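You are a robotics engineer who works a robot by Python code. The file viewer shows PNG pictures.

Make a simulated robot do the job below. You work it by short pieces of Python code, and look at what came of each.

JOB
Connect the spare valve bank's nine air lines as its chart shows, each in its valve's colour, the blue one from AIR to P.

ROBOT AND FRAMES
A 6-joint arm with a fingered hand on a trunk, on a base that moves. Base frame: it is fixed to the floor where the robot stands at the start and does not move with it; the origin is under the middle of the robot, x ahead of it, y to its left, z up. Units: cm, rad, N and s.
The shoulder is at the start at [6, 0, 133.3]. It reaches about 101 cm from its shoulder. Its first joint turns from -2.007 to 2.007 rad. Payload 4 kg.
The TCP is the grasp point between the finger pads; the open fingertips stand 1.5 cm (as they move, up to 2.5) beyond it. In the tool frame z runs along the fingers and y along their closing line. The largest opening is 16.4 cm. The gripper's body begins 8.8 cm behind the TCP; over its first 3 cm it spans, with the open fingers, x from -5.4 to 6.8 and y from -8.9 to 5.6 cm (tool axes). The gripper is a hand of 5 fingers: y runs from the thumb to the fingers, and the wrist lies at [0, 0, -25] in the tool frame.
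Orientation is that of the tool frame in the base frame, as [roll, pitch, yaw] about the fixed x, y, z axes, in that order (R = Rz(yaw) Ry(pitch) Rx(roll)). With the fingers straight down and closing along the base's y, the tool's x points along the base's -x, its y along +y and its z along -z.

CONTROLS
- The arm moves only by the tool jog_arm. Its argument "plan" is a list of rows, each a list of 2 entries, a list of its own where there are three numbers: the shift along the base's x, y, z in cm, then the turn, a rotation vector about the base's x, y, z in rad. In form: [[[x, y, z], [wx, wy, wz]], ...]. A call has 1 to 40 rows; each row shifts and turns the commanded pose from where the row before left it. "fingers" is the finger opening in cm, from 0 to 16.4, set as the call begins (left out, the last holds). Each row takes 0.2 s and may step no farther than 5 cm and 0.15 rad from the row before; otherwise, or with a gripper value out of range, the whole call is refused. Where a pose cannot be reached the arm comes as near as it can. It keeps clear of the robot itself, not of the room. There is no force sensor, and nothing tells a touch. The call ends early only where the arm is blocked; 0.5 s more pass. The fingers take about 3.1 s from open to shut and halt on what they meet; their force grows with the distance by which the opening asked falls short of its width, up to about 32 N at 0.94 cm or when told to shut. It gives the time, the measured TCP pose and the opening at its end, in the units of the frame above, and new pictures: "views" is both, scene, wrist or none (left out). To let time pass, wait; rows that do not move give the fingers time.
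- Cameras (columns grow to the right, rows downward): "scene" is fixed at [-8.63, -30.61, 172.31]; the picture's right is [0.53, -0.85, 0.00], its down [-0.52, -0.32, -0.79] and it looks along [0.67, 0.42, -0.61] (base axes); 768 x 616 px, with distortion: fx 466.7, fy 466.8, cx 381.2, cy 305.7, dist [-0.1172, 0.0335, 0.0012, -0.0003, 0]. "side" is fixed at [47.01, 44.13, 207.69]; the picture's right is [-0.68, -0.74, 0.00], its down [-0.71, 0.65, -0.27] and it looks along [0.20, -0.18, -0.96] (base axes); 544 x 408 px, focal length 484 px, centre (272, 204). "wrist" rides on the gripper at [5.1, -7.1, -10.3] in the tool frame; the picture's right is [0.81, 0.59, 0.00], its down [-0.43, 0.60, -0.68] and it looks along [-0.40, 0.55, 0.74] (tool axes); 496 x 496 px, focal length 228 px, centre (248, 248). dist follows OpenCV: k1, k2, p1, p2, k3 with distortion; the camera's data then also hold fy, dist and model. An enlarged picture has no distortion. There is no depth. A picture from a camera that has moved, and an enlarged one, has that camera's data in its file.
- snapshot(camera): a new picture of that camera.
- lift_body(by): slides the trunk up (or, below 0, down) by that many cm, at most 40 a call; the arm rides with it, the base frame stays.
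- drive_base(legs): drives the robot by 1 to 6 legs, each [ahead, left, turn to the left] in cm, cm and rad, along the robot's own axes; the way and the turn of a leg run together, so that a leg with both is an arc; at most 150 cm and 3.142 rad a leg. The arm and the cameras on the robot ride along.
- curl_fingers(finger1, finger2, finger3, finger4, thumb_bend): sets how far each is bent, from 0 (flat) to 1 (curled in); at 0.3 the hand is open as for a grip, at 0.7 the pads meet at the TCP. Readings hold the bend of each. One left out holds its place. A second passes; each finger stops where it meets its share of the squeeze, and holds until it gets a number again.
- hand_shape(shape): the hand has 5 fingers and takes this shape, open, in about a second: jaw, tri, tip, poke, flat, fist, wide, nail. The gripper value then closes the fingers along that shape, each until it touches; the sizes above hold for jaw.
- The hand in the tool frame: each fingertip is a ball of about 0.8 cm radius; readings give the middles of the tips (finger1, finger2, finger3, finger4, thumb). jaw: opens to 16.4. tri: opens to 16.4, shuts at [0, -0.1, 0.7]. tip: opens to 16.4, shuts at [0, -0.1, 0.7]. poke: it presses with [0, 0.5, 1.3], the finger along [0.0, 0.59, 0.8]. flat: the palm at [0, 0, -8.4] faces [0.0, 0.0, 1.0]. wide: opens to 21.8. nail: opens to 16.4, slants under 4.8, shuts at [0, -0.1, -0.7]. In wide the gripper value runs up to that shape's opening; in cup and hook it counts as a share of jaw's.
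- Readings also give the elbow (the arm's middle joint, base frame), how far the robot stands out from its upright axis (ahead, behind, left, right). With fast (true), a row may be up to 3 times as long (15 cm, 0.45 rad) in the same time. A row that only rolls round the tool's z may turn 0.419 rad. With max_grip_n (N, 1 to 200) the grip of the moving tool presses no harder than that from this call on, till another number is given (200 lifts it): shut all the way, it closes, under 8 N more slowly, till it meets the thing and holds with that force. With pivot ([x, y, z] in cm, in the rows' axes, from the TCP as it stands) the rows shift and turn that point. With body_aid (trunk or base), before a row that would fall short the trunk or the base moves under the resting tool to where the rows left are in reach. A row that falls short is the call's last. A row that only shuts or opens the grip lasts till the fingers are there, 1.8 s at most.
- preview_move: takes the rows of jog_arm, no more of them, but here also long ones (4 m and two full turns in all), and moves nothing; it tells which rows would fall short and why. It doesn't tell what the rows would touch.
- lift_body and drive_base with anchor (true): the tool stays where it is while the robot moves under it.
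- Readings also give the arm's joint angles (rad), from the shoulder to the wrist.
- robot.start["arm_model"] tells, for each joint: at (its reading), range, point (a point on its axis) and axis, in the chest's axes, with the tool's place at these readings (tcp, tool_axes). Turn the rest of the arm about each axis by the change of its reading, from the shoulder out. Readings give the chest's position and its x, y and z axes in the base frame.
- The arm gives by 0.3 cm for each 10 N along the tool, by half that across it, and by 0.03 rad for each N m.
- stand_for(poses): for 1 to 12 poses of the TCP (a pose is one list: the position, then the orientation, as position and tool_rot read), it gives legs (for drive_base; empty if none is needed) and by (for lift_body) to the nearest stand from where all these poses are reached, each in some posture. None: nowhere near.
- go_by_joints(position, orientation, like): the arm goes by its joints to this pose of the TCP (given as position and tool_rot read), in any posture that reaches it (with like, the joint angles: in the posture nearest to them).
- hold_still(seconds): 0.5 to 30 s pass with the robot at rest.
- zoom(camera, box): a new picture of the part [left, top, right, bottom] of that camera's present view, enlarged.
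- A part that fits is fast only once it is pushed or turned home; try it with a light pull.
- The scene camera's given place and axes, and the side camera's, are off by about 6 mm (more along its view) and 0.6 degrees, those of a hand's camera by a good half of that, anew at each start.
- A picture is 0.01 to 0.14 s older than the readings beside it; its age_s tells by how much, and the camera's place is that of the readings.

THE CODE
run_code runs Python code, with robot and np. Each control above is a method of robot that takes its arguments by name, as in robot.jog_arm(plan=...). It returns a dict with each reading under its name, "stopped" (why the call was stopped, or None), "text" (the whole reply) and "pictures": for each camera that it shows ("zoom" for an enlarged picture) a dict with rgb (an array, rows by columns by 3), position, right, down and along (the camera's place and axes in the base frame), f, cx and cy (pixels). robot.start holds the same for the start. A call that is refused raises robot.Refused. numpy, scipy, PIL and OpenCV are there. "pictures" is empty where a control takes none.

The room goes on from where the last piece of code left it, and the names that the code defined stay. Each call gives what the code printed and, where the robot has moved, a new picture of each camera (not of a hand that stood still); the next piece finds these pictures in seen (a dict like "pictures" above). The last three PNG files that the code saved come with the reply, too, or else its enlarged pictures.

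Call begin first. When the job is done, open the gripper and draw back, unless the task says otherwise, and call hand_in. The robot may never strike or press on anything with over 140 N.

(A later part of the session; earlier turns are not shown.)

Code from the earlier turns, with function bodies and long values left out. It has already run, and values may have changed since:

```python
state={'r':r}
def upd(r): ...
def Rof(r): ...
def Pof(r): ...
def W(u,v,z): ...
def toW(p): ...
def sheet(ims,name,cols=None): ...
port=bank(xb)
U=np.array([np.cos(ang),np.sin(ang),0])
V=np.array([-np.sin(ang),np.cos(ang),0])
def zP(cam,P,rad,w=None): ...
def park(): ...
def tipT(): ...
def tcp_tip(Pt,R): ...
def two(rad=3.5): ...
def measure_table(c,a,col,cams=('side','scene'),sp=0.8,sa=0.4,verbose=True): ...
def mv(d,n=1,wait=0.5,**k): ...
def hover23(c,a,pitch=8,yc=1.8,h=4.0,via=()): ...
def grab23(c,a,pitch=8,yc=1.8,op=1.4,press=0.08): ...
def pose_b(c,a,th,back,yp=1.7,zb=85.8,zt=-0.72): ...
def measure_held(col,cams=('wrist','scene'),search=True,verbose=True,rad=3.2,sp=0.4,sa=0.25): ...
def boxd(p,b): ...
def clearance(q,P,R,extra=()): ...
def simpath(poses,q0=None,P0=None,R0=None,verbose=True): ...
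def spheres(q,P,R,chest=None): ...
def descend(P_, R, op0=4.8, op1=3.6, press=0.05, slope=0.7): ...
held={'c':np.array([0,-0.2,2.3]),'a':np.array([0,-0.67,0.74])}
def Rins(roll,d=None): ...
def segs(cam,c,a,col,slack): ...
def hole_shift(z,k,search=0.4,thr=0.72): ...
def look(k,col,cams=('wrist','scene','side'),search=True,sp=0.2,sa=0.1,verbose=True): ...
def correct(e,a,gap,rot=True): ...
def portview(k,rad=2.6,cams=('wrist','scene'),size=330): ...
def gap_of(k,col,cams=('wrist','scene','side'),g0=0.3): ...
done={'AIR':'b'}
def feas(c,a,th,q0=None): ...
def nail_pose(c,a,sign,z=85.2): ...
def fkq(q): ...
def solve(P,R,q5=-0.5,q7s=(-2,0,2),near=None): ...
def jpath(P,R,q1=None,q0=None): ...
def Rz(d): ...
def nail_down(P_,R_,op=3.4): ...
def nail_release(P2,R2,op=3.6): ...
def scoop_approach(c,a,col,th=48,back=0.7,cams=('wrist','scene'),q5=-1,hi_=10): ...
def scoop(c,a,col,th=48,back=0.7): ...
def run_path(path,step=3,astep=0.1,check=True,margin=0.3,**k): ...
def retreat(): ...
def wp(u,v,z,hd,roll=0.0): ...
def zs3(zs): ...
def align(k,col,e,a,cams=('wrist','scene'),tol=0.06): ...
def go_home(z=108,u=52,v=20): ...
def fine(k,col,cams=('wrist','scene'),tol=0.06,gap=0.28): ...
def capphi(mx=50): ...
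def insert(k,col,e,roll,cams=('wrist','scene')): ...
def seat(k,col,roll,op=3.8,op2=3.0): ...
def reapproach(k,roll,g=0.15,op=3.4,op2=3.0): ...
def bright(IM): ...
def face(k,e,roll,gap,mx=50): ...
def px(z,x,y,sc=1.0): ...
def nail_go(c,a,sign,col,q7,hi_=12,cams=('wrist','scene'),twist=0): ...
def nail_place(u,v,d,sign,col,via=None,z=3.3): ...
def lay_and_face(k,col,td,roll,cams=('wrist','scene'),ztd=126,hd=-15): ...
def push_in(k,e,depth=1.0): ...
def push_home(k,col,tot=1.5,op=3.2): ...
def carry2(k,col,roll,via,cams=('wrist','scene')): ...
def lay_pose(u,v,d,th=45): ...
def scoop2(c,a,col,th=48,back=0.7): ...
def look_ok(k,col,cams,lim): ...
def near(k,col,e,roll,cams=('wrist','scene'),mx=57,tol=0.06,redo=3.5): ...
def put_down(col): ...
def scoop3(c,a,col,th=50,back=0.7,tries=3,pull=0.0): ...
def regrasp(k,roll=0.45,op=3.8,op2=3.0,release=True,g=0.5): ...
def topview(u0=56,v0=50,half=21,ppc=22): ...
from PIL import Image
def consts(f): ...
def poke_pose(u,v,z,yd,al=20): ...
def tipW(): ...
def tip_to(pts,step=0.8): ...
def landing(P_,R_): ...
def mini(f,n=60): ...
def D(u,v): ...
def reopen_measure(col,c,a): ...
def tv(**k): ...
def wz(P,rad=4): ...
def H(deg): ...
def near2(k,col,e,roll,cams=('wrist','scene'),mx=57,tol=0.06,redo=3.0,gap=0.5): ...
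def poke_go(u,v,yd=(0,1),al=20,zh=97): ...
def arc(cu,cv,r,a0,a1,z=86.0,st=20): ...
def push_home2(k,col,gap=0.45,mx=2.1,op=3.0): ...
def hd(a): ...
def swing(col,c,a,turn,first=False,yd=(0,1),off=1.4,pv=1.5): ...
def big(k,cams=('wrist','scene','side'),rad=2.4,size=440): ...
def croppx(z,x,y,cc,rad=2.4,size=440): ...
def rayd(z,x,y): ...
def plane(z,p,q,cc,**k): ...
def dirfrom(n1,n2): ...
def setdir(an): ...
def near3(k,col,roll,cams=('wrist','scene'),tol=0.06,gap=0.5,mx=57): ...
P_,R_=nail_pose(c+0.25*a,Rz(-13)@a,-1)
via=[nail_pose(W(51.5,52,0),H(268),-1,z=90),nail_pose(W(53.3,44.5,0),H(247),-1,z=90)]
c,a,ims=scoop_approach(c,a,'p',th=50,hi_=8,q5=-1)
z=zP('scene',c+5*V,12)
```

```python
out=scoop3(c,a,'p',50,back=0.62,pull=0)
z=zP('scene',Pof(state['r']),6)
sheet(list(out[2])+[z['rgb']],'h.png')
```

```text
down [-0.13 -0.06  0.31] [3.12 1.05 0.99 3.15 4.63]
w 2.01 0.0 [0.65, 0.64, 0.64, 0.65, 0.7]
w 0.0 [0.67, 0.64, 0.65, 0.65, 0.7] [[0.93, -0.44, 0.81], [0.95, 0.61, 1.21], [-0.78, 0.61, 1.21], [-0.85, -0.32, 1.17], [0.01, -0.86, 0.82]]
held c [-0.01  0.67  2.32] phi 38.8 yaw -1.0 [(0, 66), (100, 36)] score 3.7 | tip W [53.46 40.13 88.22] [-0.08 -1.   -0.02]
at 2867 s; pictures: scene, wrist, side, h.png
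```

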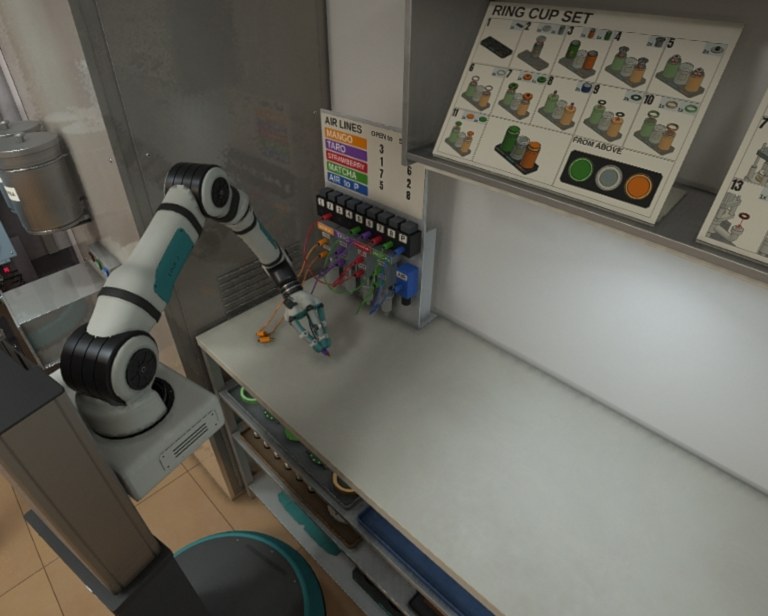

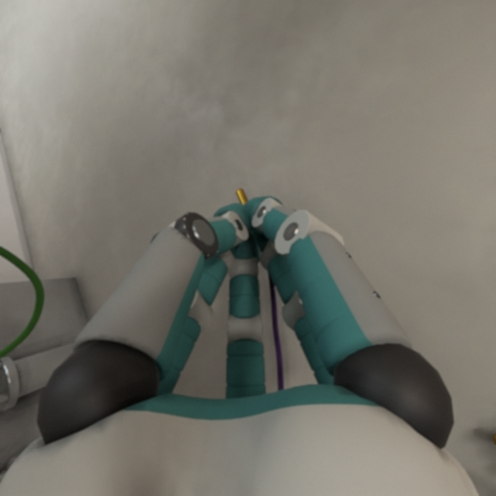

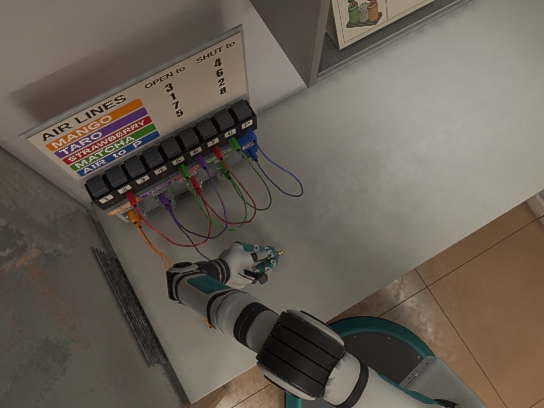

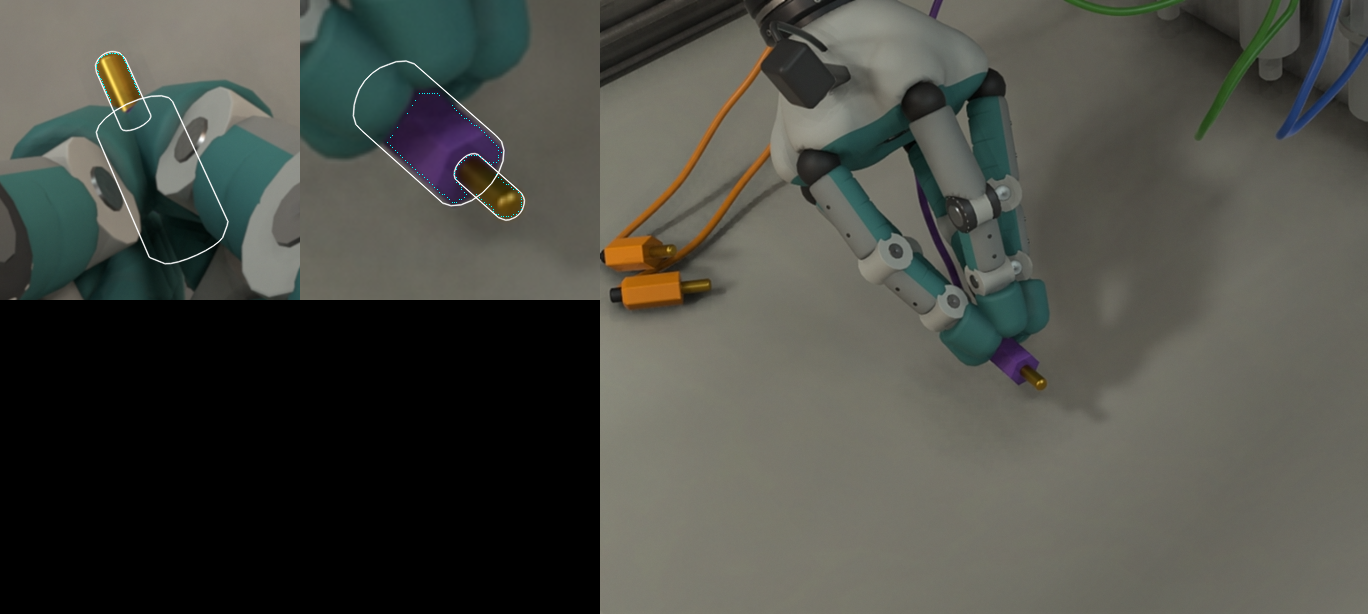

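```python
keep=held['a'].copy()
for ph in [39,46]:
  held['a']=np.array([0.02,-np.sin(np.radians(ph)),np.cos(np.radians(ph))]); held['a']/=np.linalg.norm(held['a'])
  for roll in [0.05,0.12,0.2,0.28]:
    R1=Rins(roll); P1=tcp_tip(port['1']-1.0*U,R1)
    q=solve(P1,R1,q5=-1.0,near=-1.9)
    print(ph,roll,q,clearance(q,P1,R1))
held['a']=keep
via=[wp(53.5,44,96,-90),wp(54,51,101,-52,0.1),wp(57,59,107,-18,0.12),wp(63,66.5,114,-2,0.12)]
simpath(via)
```

```text
39 0.05 [-0.41  0.53  0.    1.63 -1.22  0.52 -1.59] (3.8848304966279015, 'palm', 'fridge')
39 0.12 [-0.43  0.55  0.    1.6  -1.2   0.58 -1.65] (3.226048261152928, 'palm', 'fridge')
39 0.2 [-0.45  0.58  0.    1.57 -1.2   0.65 -1.71] (2.1006264077862795, 'wrist', 'fridge')
39 0.28 [-0.47  0.6   0.    1.54 -1.2   0.72 -1.77] (0.7151703439294721, 'wrist', 'fridge')
46 0.05 [-0.39  0.55  0.    1.53 -0.87  0.57 -1.94] (3.838483887179538, 'palm', 'fridge')
46 0.12 [-0.41  0.58  0.    1.5  -0.89  0.63 -1.96] (3.1076472430568627, 'palm', 'fridge')
46 0.2 [-0.43  0.6   0.    1.46 -0.92  0.71 -1.98] (1.6348102699574696, 'wrist', 'fridge')
46 0.28 [-0.45  0.63  0.    1.42 -0.95  0.78 -2.01] (0.06246620546038173, 'wrist', 'fridge')
  q [-0.38  0.85  0.    1.59 -0.71  1.38 -0.58] worst 0.00 maxstep 0.04 min|q6| 1.30 clear 5.7 tip1-table
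  q [-0.57  0.6   0.    1.9  -0.98  1.16 -0.82] worst 0.00 maxstep 0.04 min|q6| 1.16 clear 2.4 wrist-fridge
  q [-0.63  0.36  0.    2.09 -1.29  0.89 -1.05] worst 0.00 maxstep 0.04 min|q6| 0.89 clear 2.4 wrist-fridge
  q [-0.58  0.31  0.    1.94 -1.28  0.72 -1.4 ] worst 0.00 maxstep 0.08 min|q6| 0.72 clear 2.4 wrist-fridge
at 2867 s; pictures: none, as the robot has not moved
```

```python
state['occ']='r'
via=[wp(53.5,42.5,96,-88),wp(54,49.5,101,-52,0.1),wp(57,58.5,107,-18,0.12),wp(63,66.5,114,-2,0.13)]
e,a,ims,zs=carry2('1','p',0.15,via)
print(e,toW(a),held)
o,zs=big('1',cams=('wrist','scene'),size=600)
sheet(bright(ims),'h.png'); sheet(bright(o),'h2.png',2)
```

```text
q [-0.36  0.82  0.    1.65 -0.75  1.34 -0.58] worst 0.00 maxstep 0.04 min|q6| 1.29 clear 5.7 tip1-table
  q [-0.55  0.58  0.    1.94 -1.    1.15 -0.81] worst 0.00 maxstep 0.04 min|q6| 1.15 clear 3.9 wrist-fridge
  q [-0.62  0.35  0.    2.1  -1.3   0.89 -1.05] worst 0.00 maxstep 0.04 min|q6| 0.89 clear 3.8 wrist-fridge
  q [-0.58  0.32  0.    1.93 -1.28  0.73 -1.41] worst 0.00 maxstep 0.08 min|q6| 0.73 clear 3.3 wrist-fridge
  q [-0.53  0.44  0.    1.78 -1.27  0.69 -1.51] worst 0.00 maxstep 0.08 min|q6| 0.69 clear 2.1 wrist-fridge
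  q [-0.47  0.53  0.    1.64 -1.23  0.66 -1.6 ] worst 0.00 maxstep 0.08 min|q6| 0.66 clear 2.1 wrist-fridge
tip-hole [-3.13 -0.1   0.19] dir deg v -3.1 z 5.4 [(0, 56), (46, 34)] sc 0.0 wr0.12 sc0.01  offs 0.03 | c_t [-0.14  0.66  2.39]
tip-hole [-3.03 -0.07  0.18] dir deg v -2.5 z 5.8 [(0, 61), (46, 33)] sc 0.0 wr0.13 sc0.01  offs 0.09 | c_t [-0.15  0.62  2.48]
[-3.03 -0.07  0.18] [ 0.99 -0.04  0.1 ] {'c': array([-0.15,  0.62,  2.48]), 'a': array([ 0.04, -0.69,  0.72])}
at 2885 s; pictures: scene, wrist, side, h.png, h2.png
```

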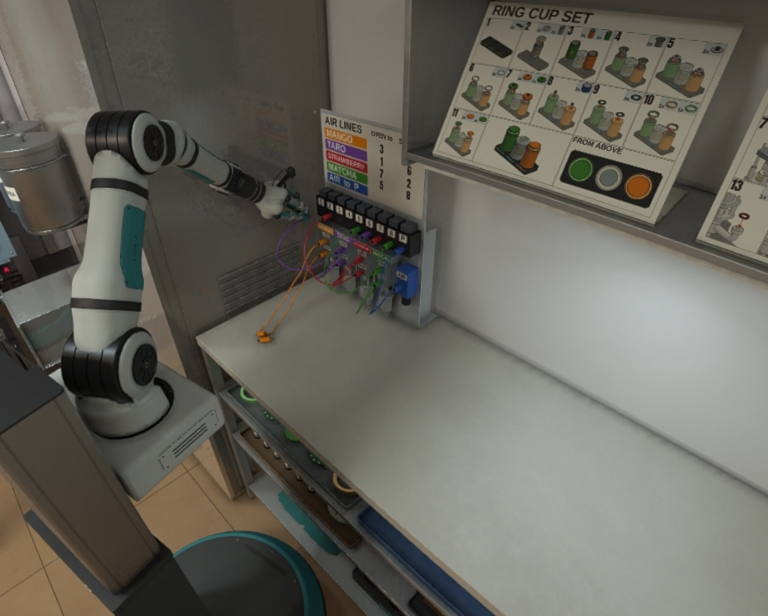

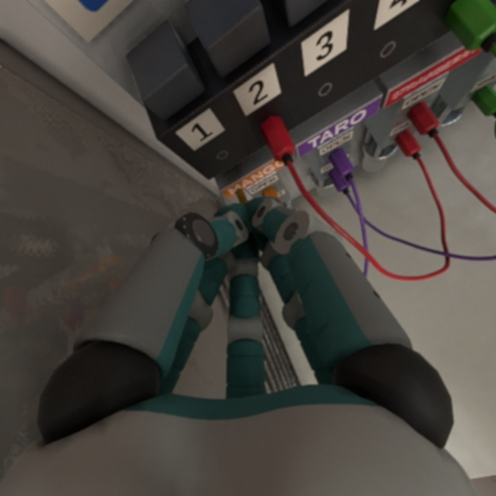

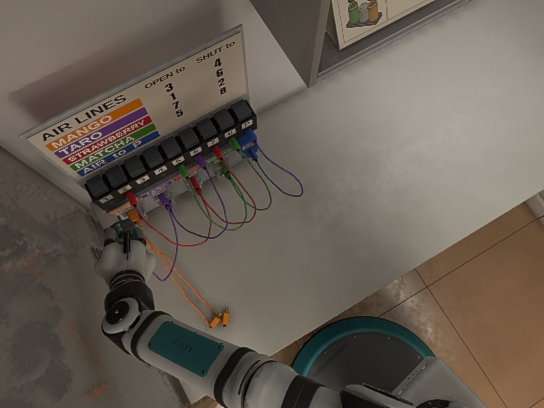

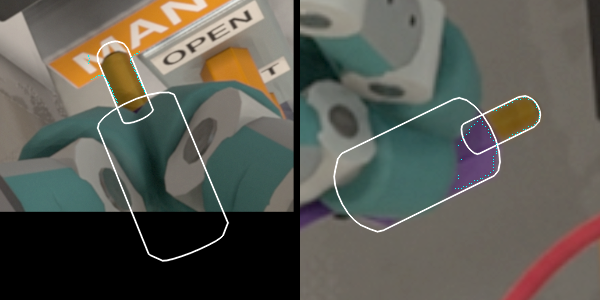

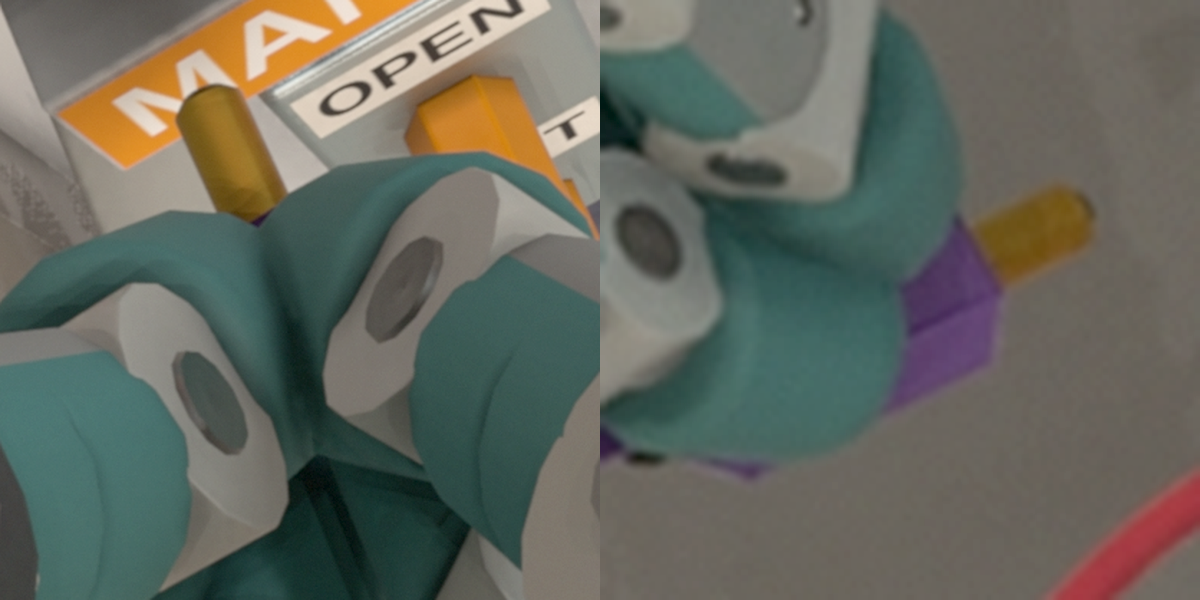

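```python
def mandir(zs,wl,sl):
    r=state['r']; cc=Pof(r)+Rof(r)@(held['c']+0.8*held['a'])
    n1=plane(zs[0],wl[0],wl[1],cc,size=600)
    n2=plane(zs[1],(sl[0][0]-600,sl[0][1]),(sl[1][0]-600,sl[1][1]),cc,size=600)
    d=dirfrom(n1,n2); at=Rof(r).T@d
    print('dir v,z',np.degrees(np.arcsin(toW(d)[1:])),'tool',at,'fit',held['a']); return at
at=mandir(zs,((208,105),(251,200)),((754,480),(993,362)))
setdir(0.6*at+0.4*held['a'])
e,a,IM=near3('1','p',0.14)
o,zs=big('1',cams=('wrist','scene'),size=600)
sheet(bright(IM),'h.png',4); sheet(bright(o),'h2.png',2)
```

```text
dir v,z [-0.32  4.41] tool [ 0.   -0.68  0.73] fit [ 0.04 -0.69  0.72]
tip-hole [-2.93  0.01  0.19] dir deg v -1.1 z 5.1 [(0, 74), (47, 30)] sc 0.0 wr0.12 sc0.02  offs 0.17 | c_t [-0.16  0.53  2.53]
tip-hole [-1.26 -0.02 -0.01] dir deg v -0.2 z -0.4 [(0, 64), (43, 39)] sc 0.0 wr0.20 sc0.01  offs 0.04 | c_t [-0.12  0.71  2.49]
tip-hole [-0.44  0.04 -0.06] dir deg v -0.2 z -0.7 [(0, 69), (42, 34)] sc 0.0 wr0.11 sc0.01  offs 0.05 | c_t [-0.13  0.82  2.48]
tip-hole [-0.49  0.04  0.01] dir deg v -0.3 z -1.0 [(0, 71), (41, 33)] sc 0.0 wr0.17 sc0.02  offs 0.03 | c_t [-0.07  0.61  2.34]
tilt 1.1 phi 43.0 [-0.412, 0.581, 0.0, 1.506, -0.97, 0.63, -1.902] (2.6092023896529355, 'wrist', 'fridge')
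at 2898 s; pictures: scene, wrist, side, h.png, h2.png
```

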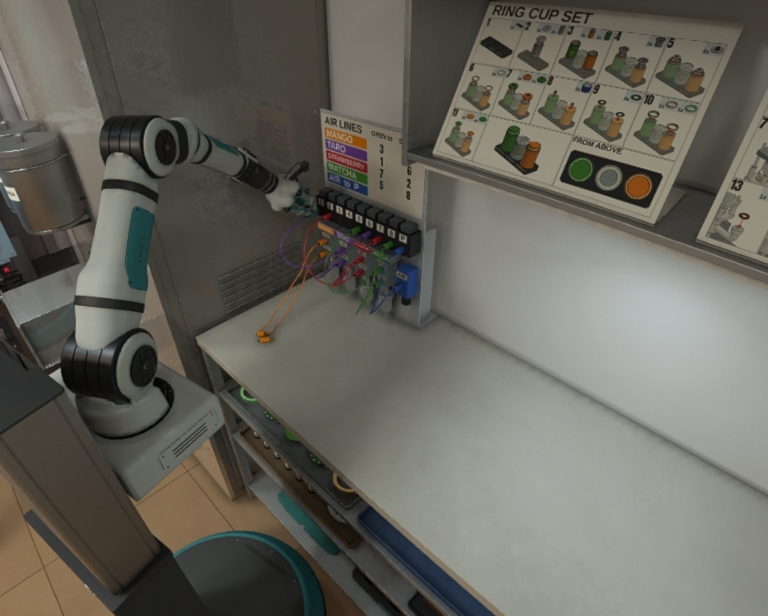

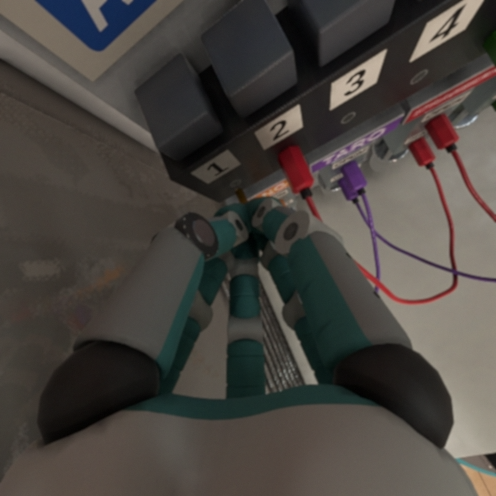

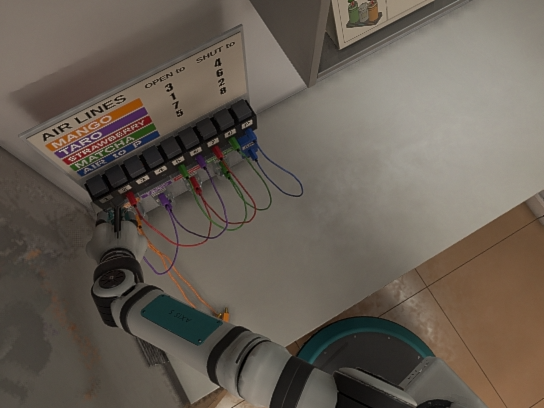

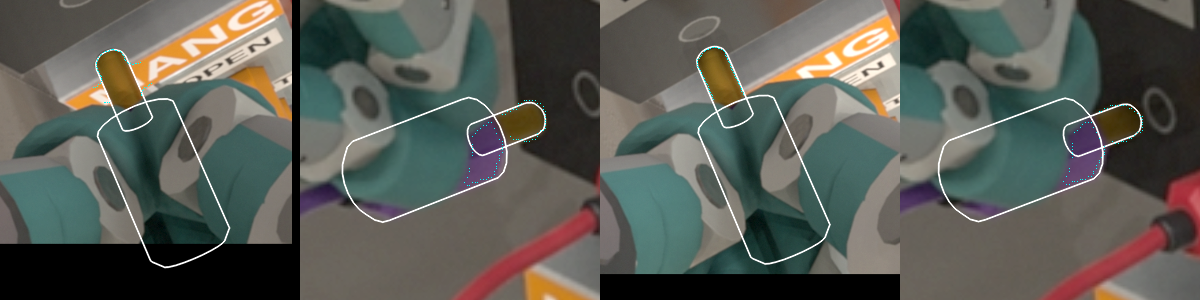

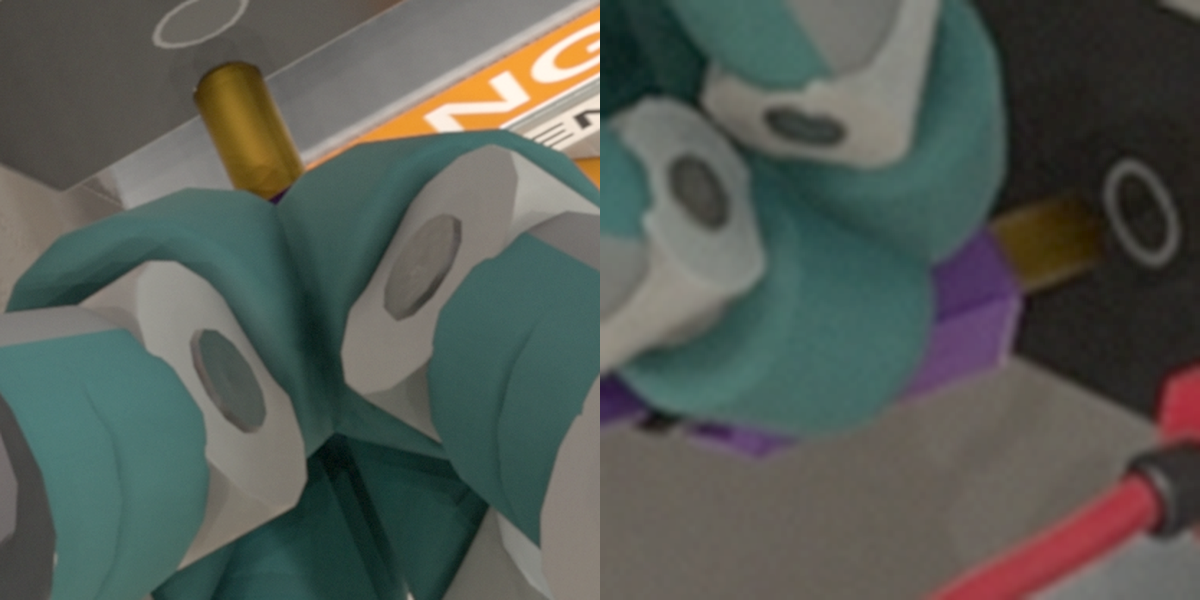

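```python
IM=push_in('1',e+np.array([0,-0.03,0.04]))
sheet(bright(IM),'h.png',4)
```

```text
pushed [ 0.88 -0.29  0.15] [ 1.26 -0.24  0.09] want 1.49 [0.67, 0.64, 0.64, 0.65, 0.7]
at 2905 s; pictures: scene, wrist, side, h.png
```

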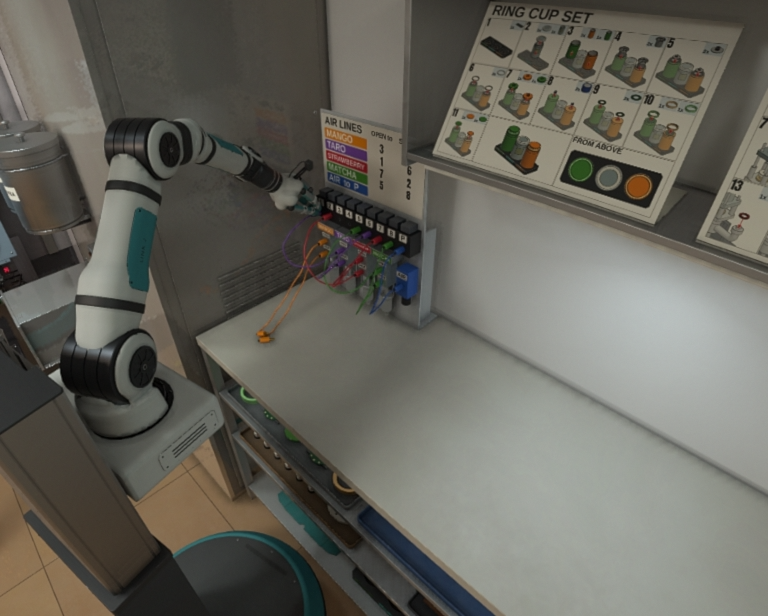

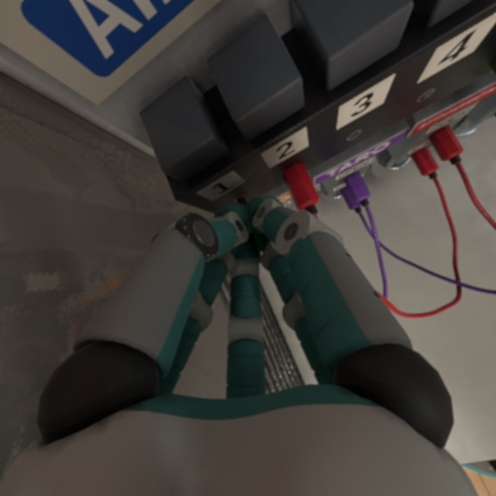

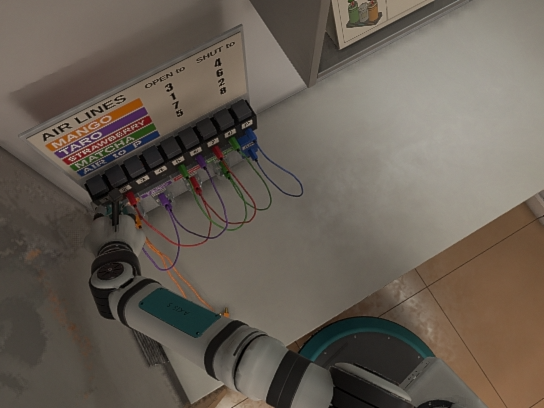

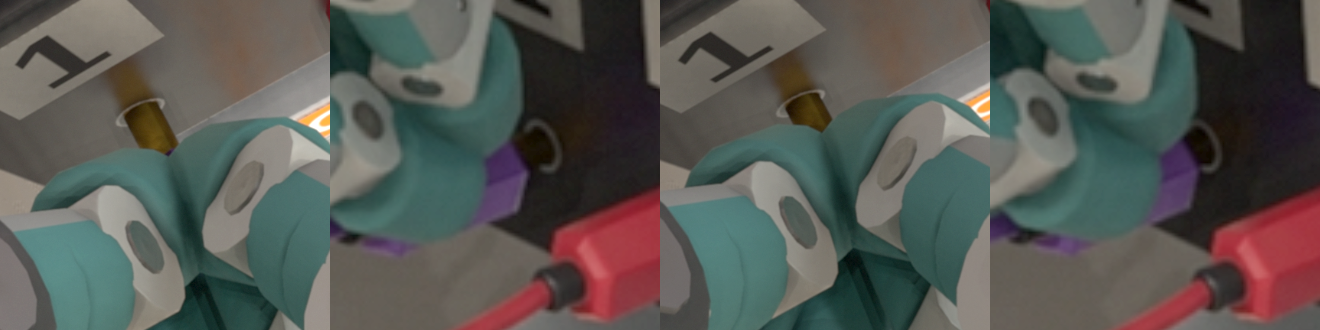

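```python
P0=Pof(state['r']); mv(0.3*U,2); print(toW(Pof(state['r'])-P0))
sheet(bright(portview('1',rad=2.6,size=420)),'h.png',4)
```

```text
[ 0.25 -0.08  0.02]
at 2909 s; pictures: scene, wrist, side, h.png
```

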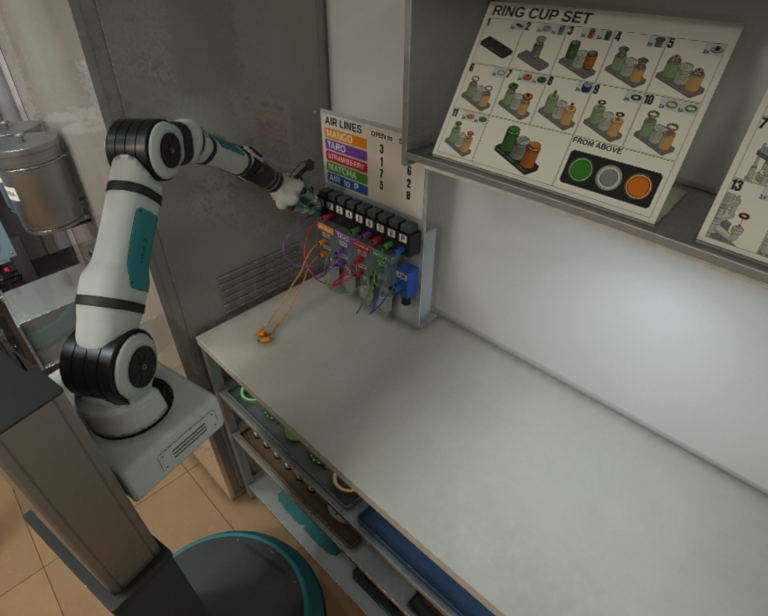

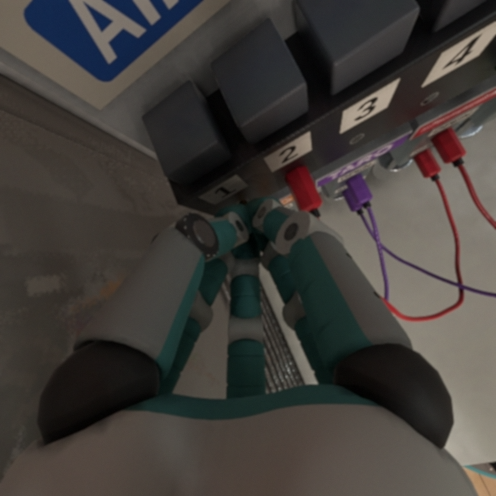

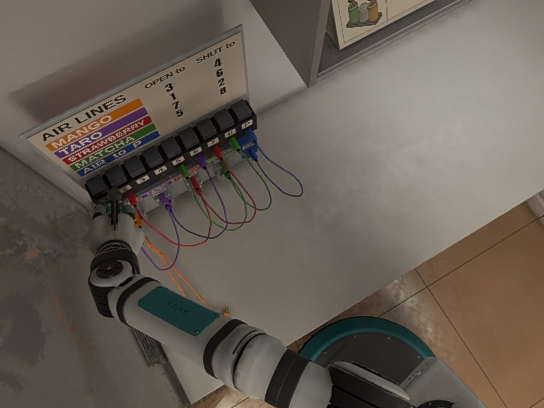

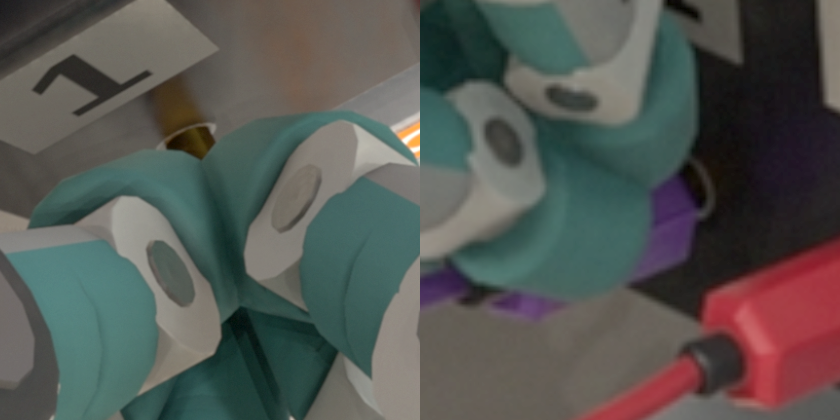

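```python
regrasp('1',roll=0.15,op=3.4,op2=2.8,g=0.55)
print(state['cl'], clearance(np.array(state['r']['joint angles']),Pof(state['r']),Rof(state['r'])))
sheet(bright(portview('1',rad=4,size=420)),'h.png',4)
```

```text
regrasp err [-0.04 -0.05  0.01] [-0.435, 0.635, 0.0, 1.663, -1.806, 0.658, -1.087]
(1.2982734772301228, 'tip4', 'bank') (3.341993576859056, 'palm', 'fridge')
at 2921 s; pictures: scene, wrist, side, h.png
```

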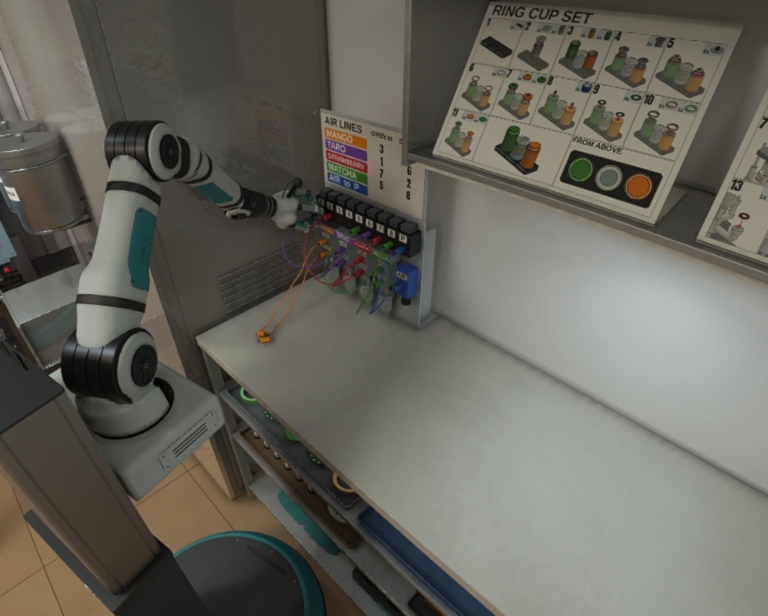

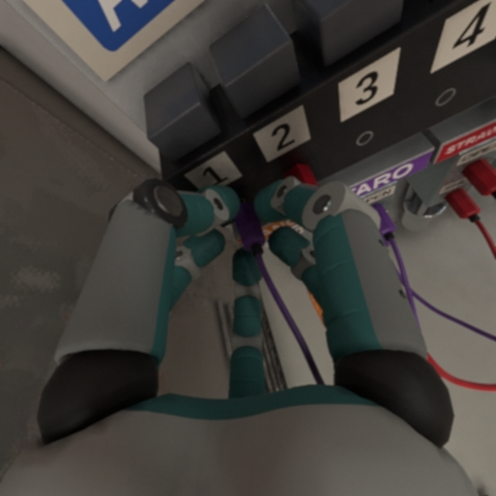

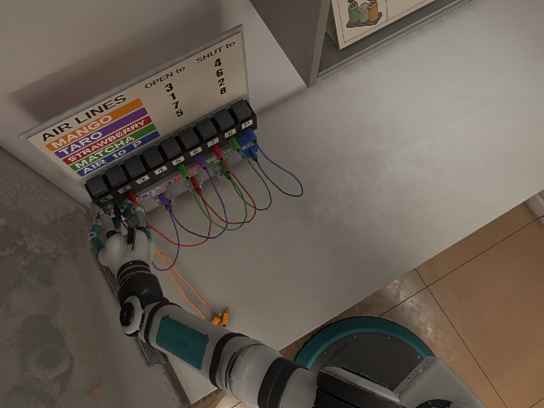

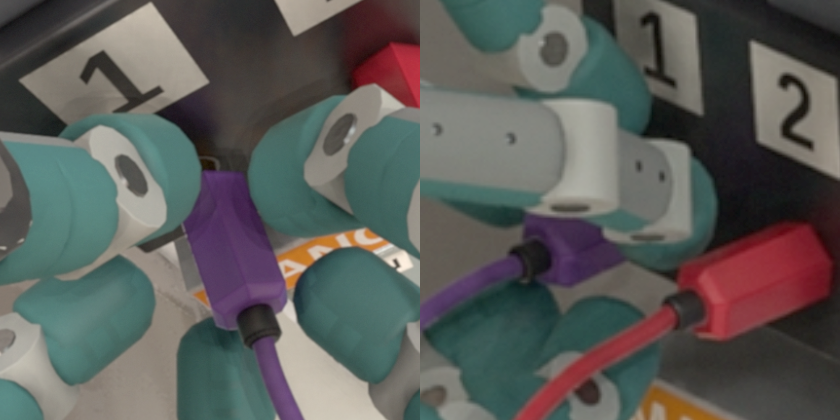

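```python
IM=push_home2('1','p',gap=0.42)
retreat()
IM2=gap_of('1','p')
sheet(bright(list(IM)+list(IM2)),'h.png',3)
```

```text
grip 1.09 [0.68, 0.67, 0.69, 0.69, 0.67] [0.04 0.03 0.17]
[0.11 0.03 0.09] [ 0.23 -0.05  0.04] [ 0.4  -0.02  0.08] [ 0.93  0.03 -0.02] [ 0.96  0.02 -0.01]
relaxed [ 0.91  0.01 -0.04]
at 2937 s; pictures: scene, wrist, side, h.png
```

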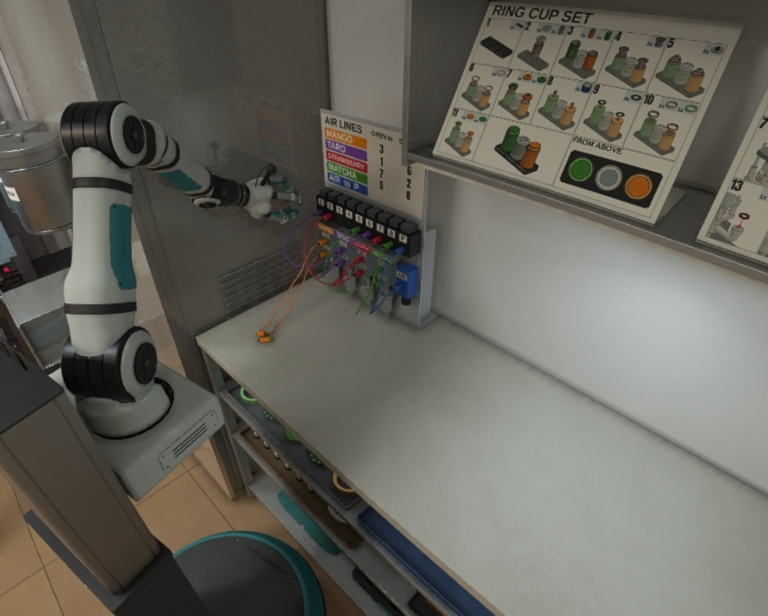

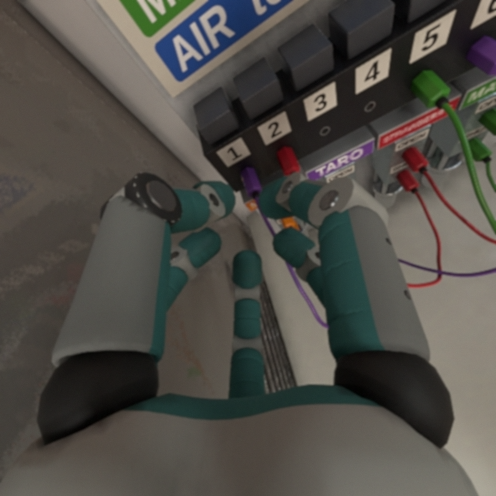

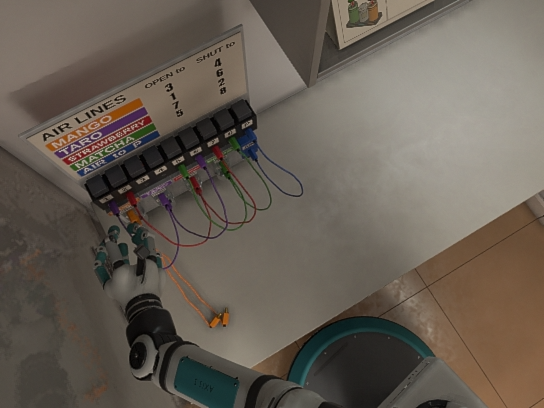

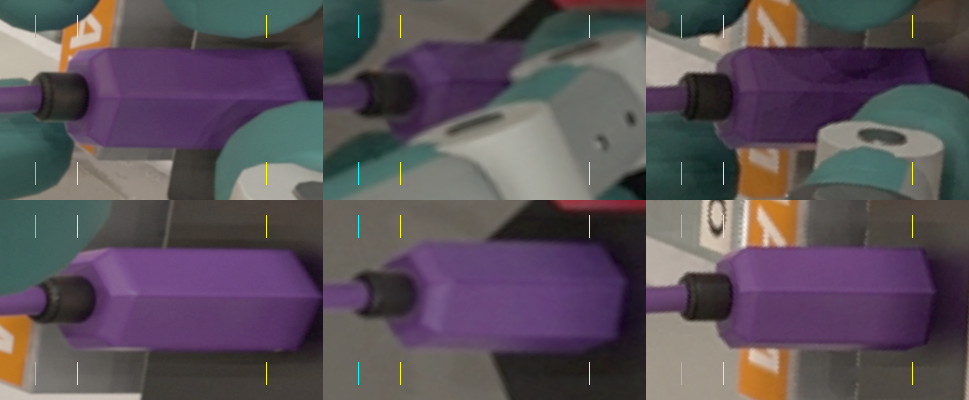

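```python
done['1']='p'
z=zP('scene',W(62,63,95),17)
Image.fromarray(bright([z['rgb']])[0]).resize((1152,924),Image.LANCZOS).save('h.png')
go_home(u=48,v=14,z=112)
state['pinh']=36; state['pins']=0.45; state['occ']=''
tv(u0=56,v0=58,half=16,ppc=30)
```

```text
at 2944 s; pictures: scene, wrist, side, h.png, top.png
```

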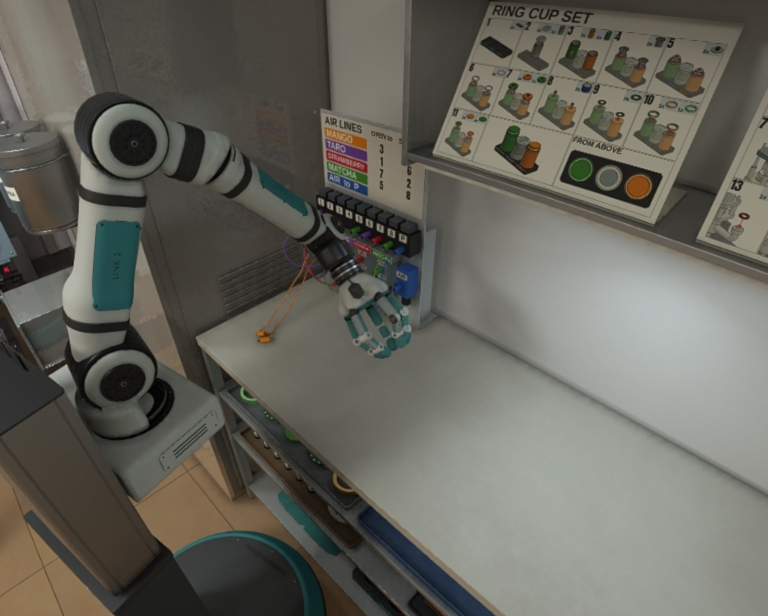

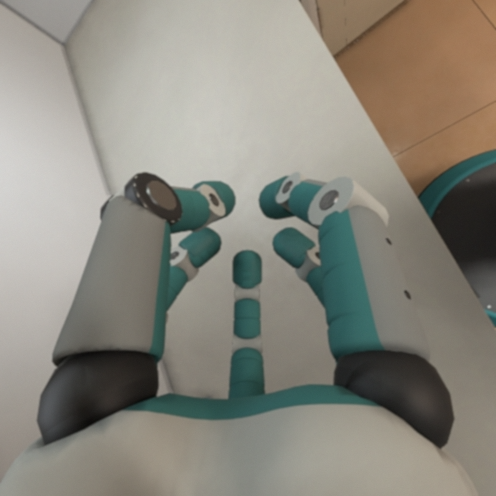

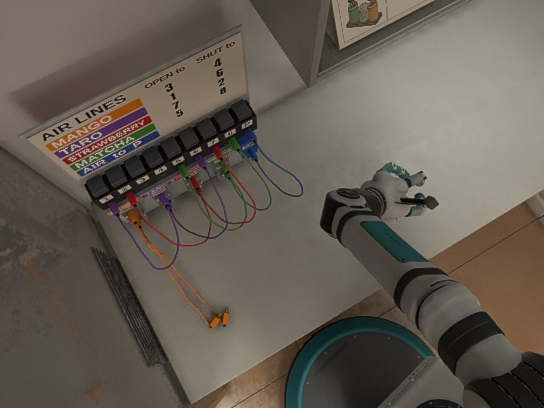

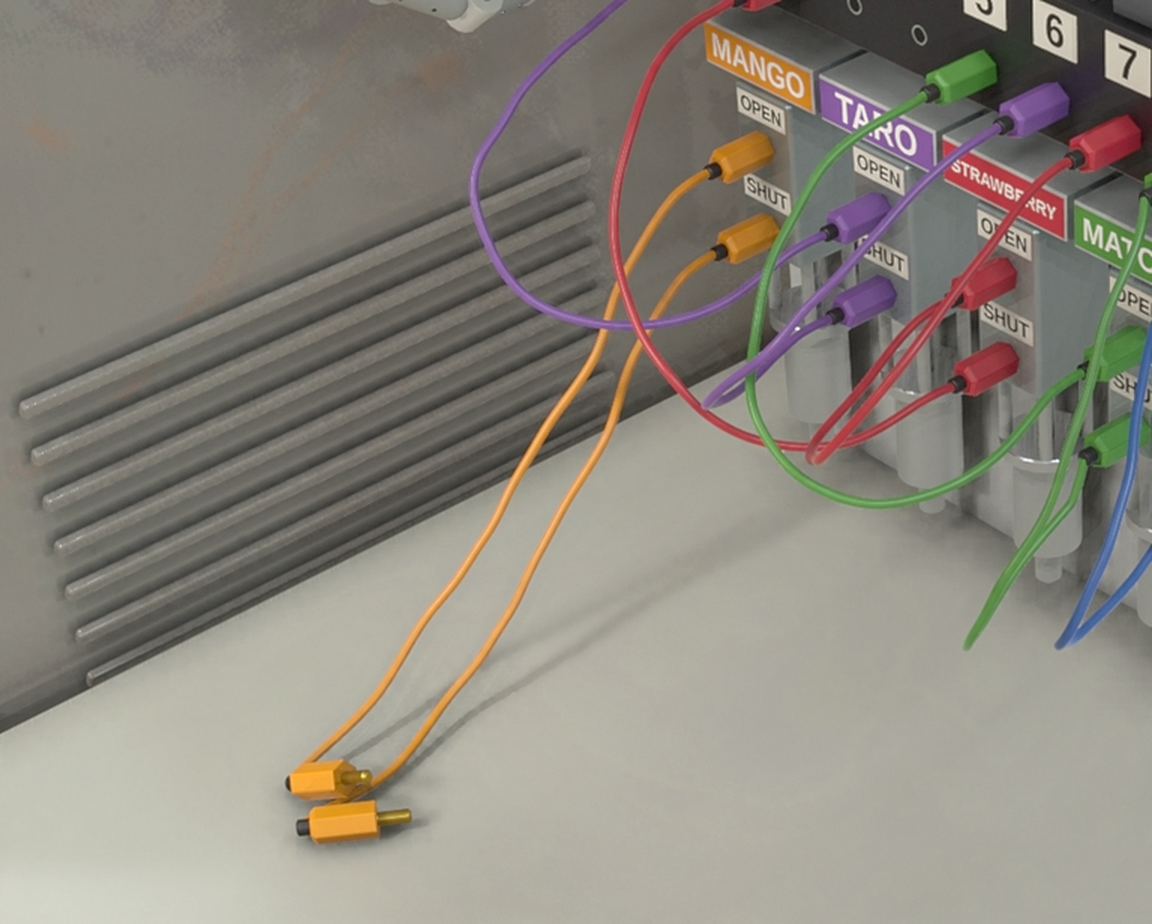

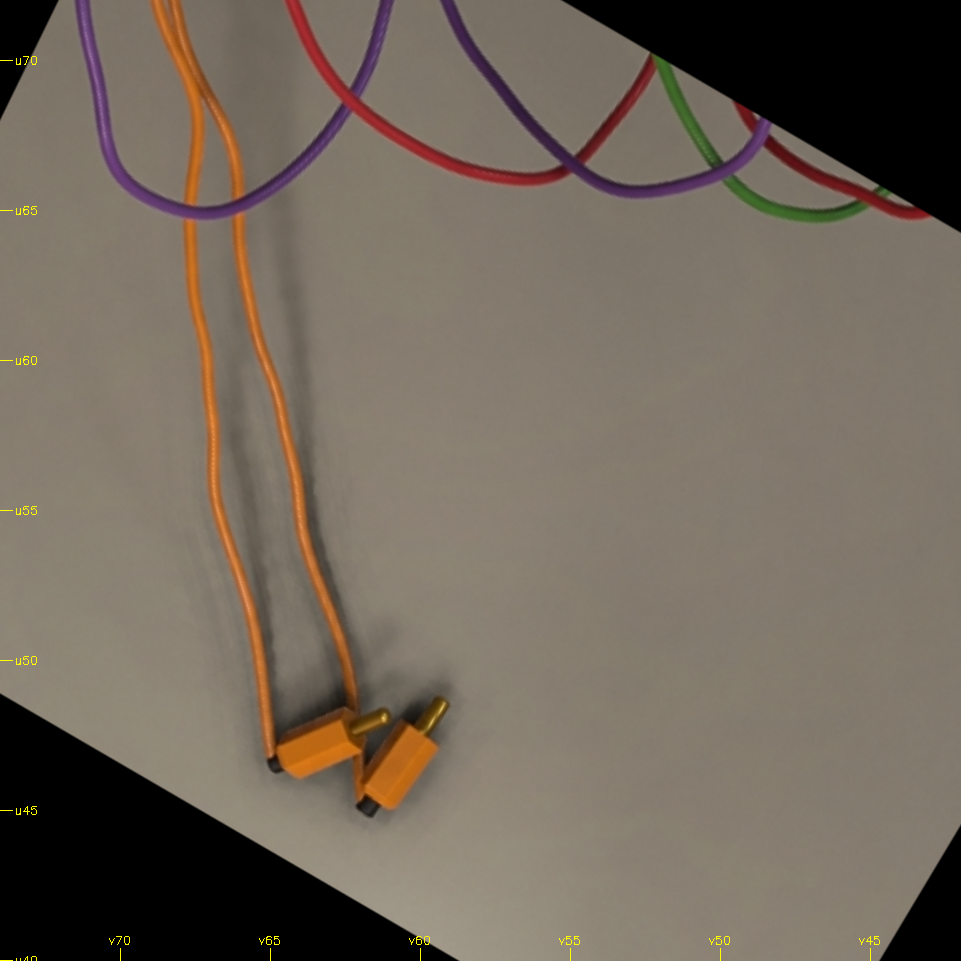

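```python
upd(robot.hand_shape(shape='poke'))
c,a,ims=measure_table(W(46.45,60.7,85.72),H(-37),'o',cams=('side','scene'),sp=0.3,sa=0.1)
print(hd(a))
P_,R_=poke_pose(49.3,60.35,86,(-0.7,0.7)); q=solve(P_,R_,q5=-0.1); print(q,clearance(q,P_,R_))
poke_go(49.3,60.35,yd=(-0.7,0.7))
tip_to([(48.3,59.6,86),(47.4,58.5,86),(46.3,57.9,86),(45.0,57.7,86)],step=0.5)
tip_to([(45.5,57.3,86.3),(46,56.5,90),(47,50,97)],step=2)
c,a,ims=measure_table(W(44.8,60,85.72),H(-110),'o',cams=('wrist','scene'),sp=0.6,sa=0.3)
print(hd(a))
z=zP('scene',c,9); sheet(ims+[z['rgb']],'h.png')
```

```text
plug [46.48 60.76 85.72] [ 0.81 -0.59 -0.03] [(170, 69), (137, 57)] score 12.0
-35.92899054767669
[-0.48  0.77  0.    1.9  -0.71  0.55 -1.04] (6.906303754483176, 'wrist', 'fridge')
tip [49.28 60.23 86.04]
tip [45.02 57.78 86.01]
tip [47.03 50.21 97.07]
plug [44.55 59.94 85.72] [-0.23 -0.97  0.  ] [(267, 0), (124, 36)] score 8.3
-103.524605461488
at 2961 s; pictures: scene, wrist, side, h.png
```

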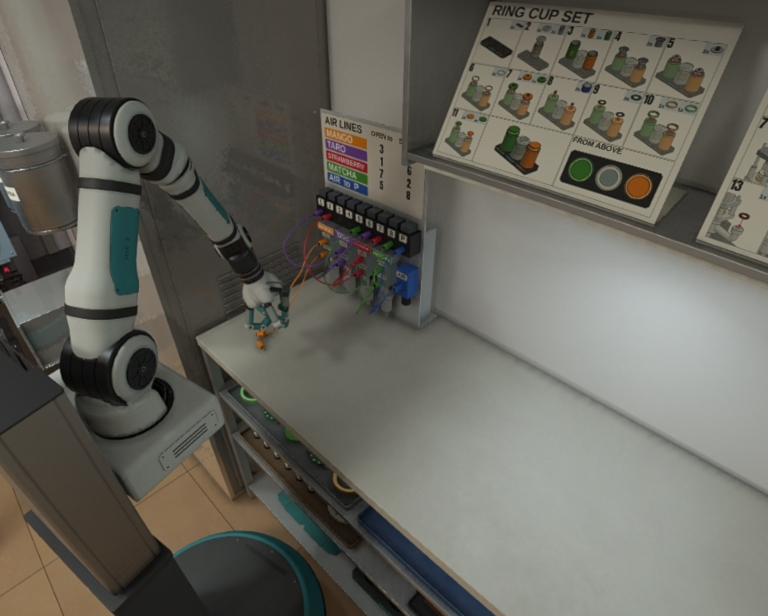

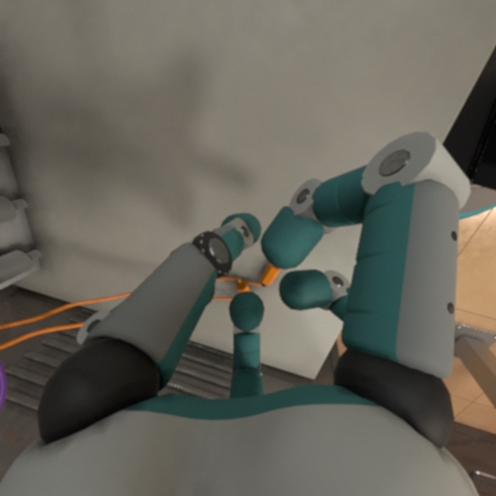

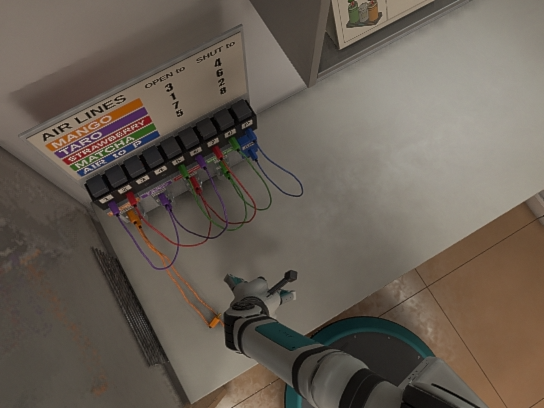

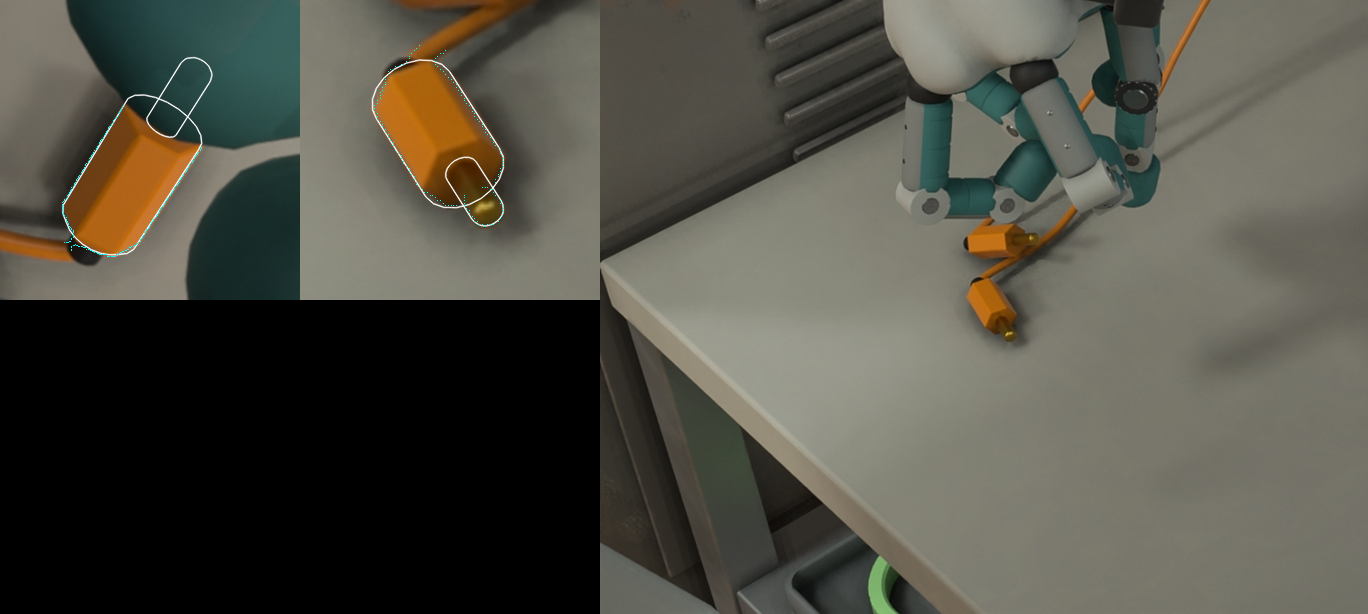

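```python
mini(nail_down,300)
c,a,ims=nail_go(c,a,-1,'o',0.8,hi_=12,twist=-8)
P_,R_=nail_pose(c+0.15*a,Rz(-8)@a,-1)
print(landing(P_,R_), state['r']['joint angles'],state['cl'])
sheet(ims,'h.png')
```

```text
nail_down run_path + NULL P_ 2.5 ZZ * + R_ 1.5 0.08 -2 op ('step', 'astep', 'margin', 'fingers') () =r settle + NULL P_ 2.5 ZZ * + R_ 1 ('n',) () =r Pof + NULL r () P_ - =e mv + NULL e 0 e 1 0.5 e 2 - 3 () =r Pof + NULL r () P_ - =e mv + NULL e 2 () =r print + NULL 'down' toW + NULL Pof + NULL r () P_ - () ballz + NULL () () mv + NULL (0, 0, 0) 1 0 5 ('fingers', 'max_grip_n') () =r print + NULL 'w' r 'gripper_width' r 'bend' () mv + NULL (0, 0, 3.2) 4 () =r print + NULL 'w' r 'gripper_width' () r
plug [44.55 59.82 85.73] [-0.23 -0.97 -0.02] [(262, 0), (123, 31)] score 8.0
[array([45.3, 71.2, 86. ]), array([47.1, 60.3, 86. ]), array([46. , 57.6, 86. ]), array([37.2, 50.6, 86.2]), array([42.3, 60.5, 85.9])] [-0.342, 0.593, 0.0, 2.032, 0.002, 0.511, 0.929] (5.640000000000012, 'tip4', 'table')
at 2975 s; pictures: scene, wrist, side, h.png
```

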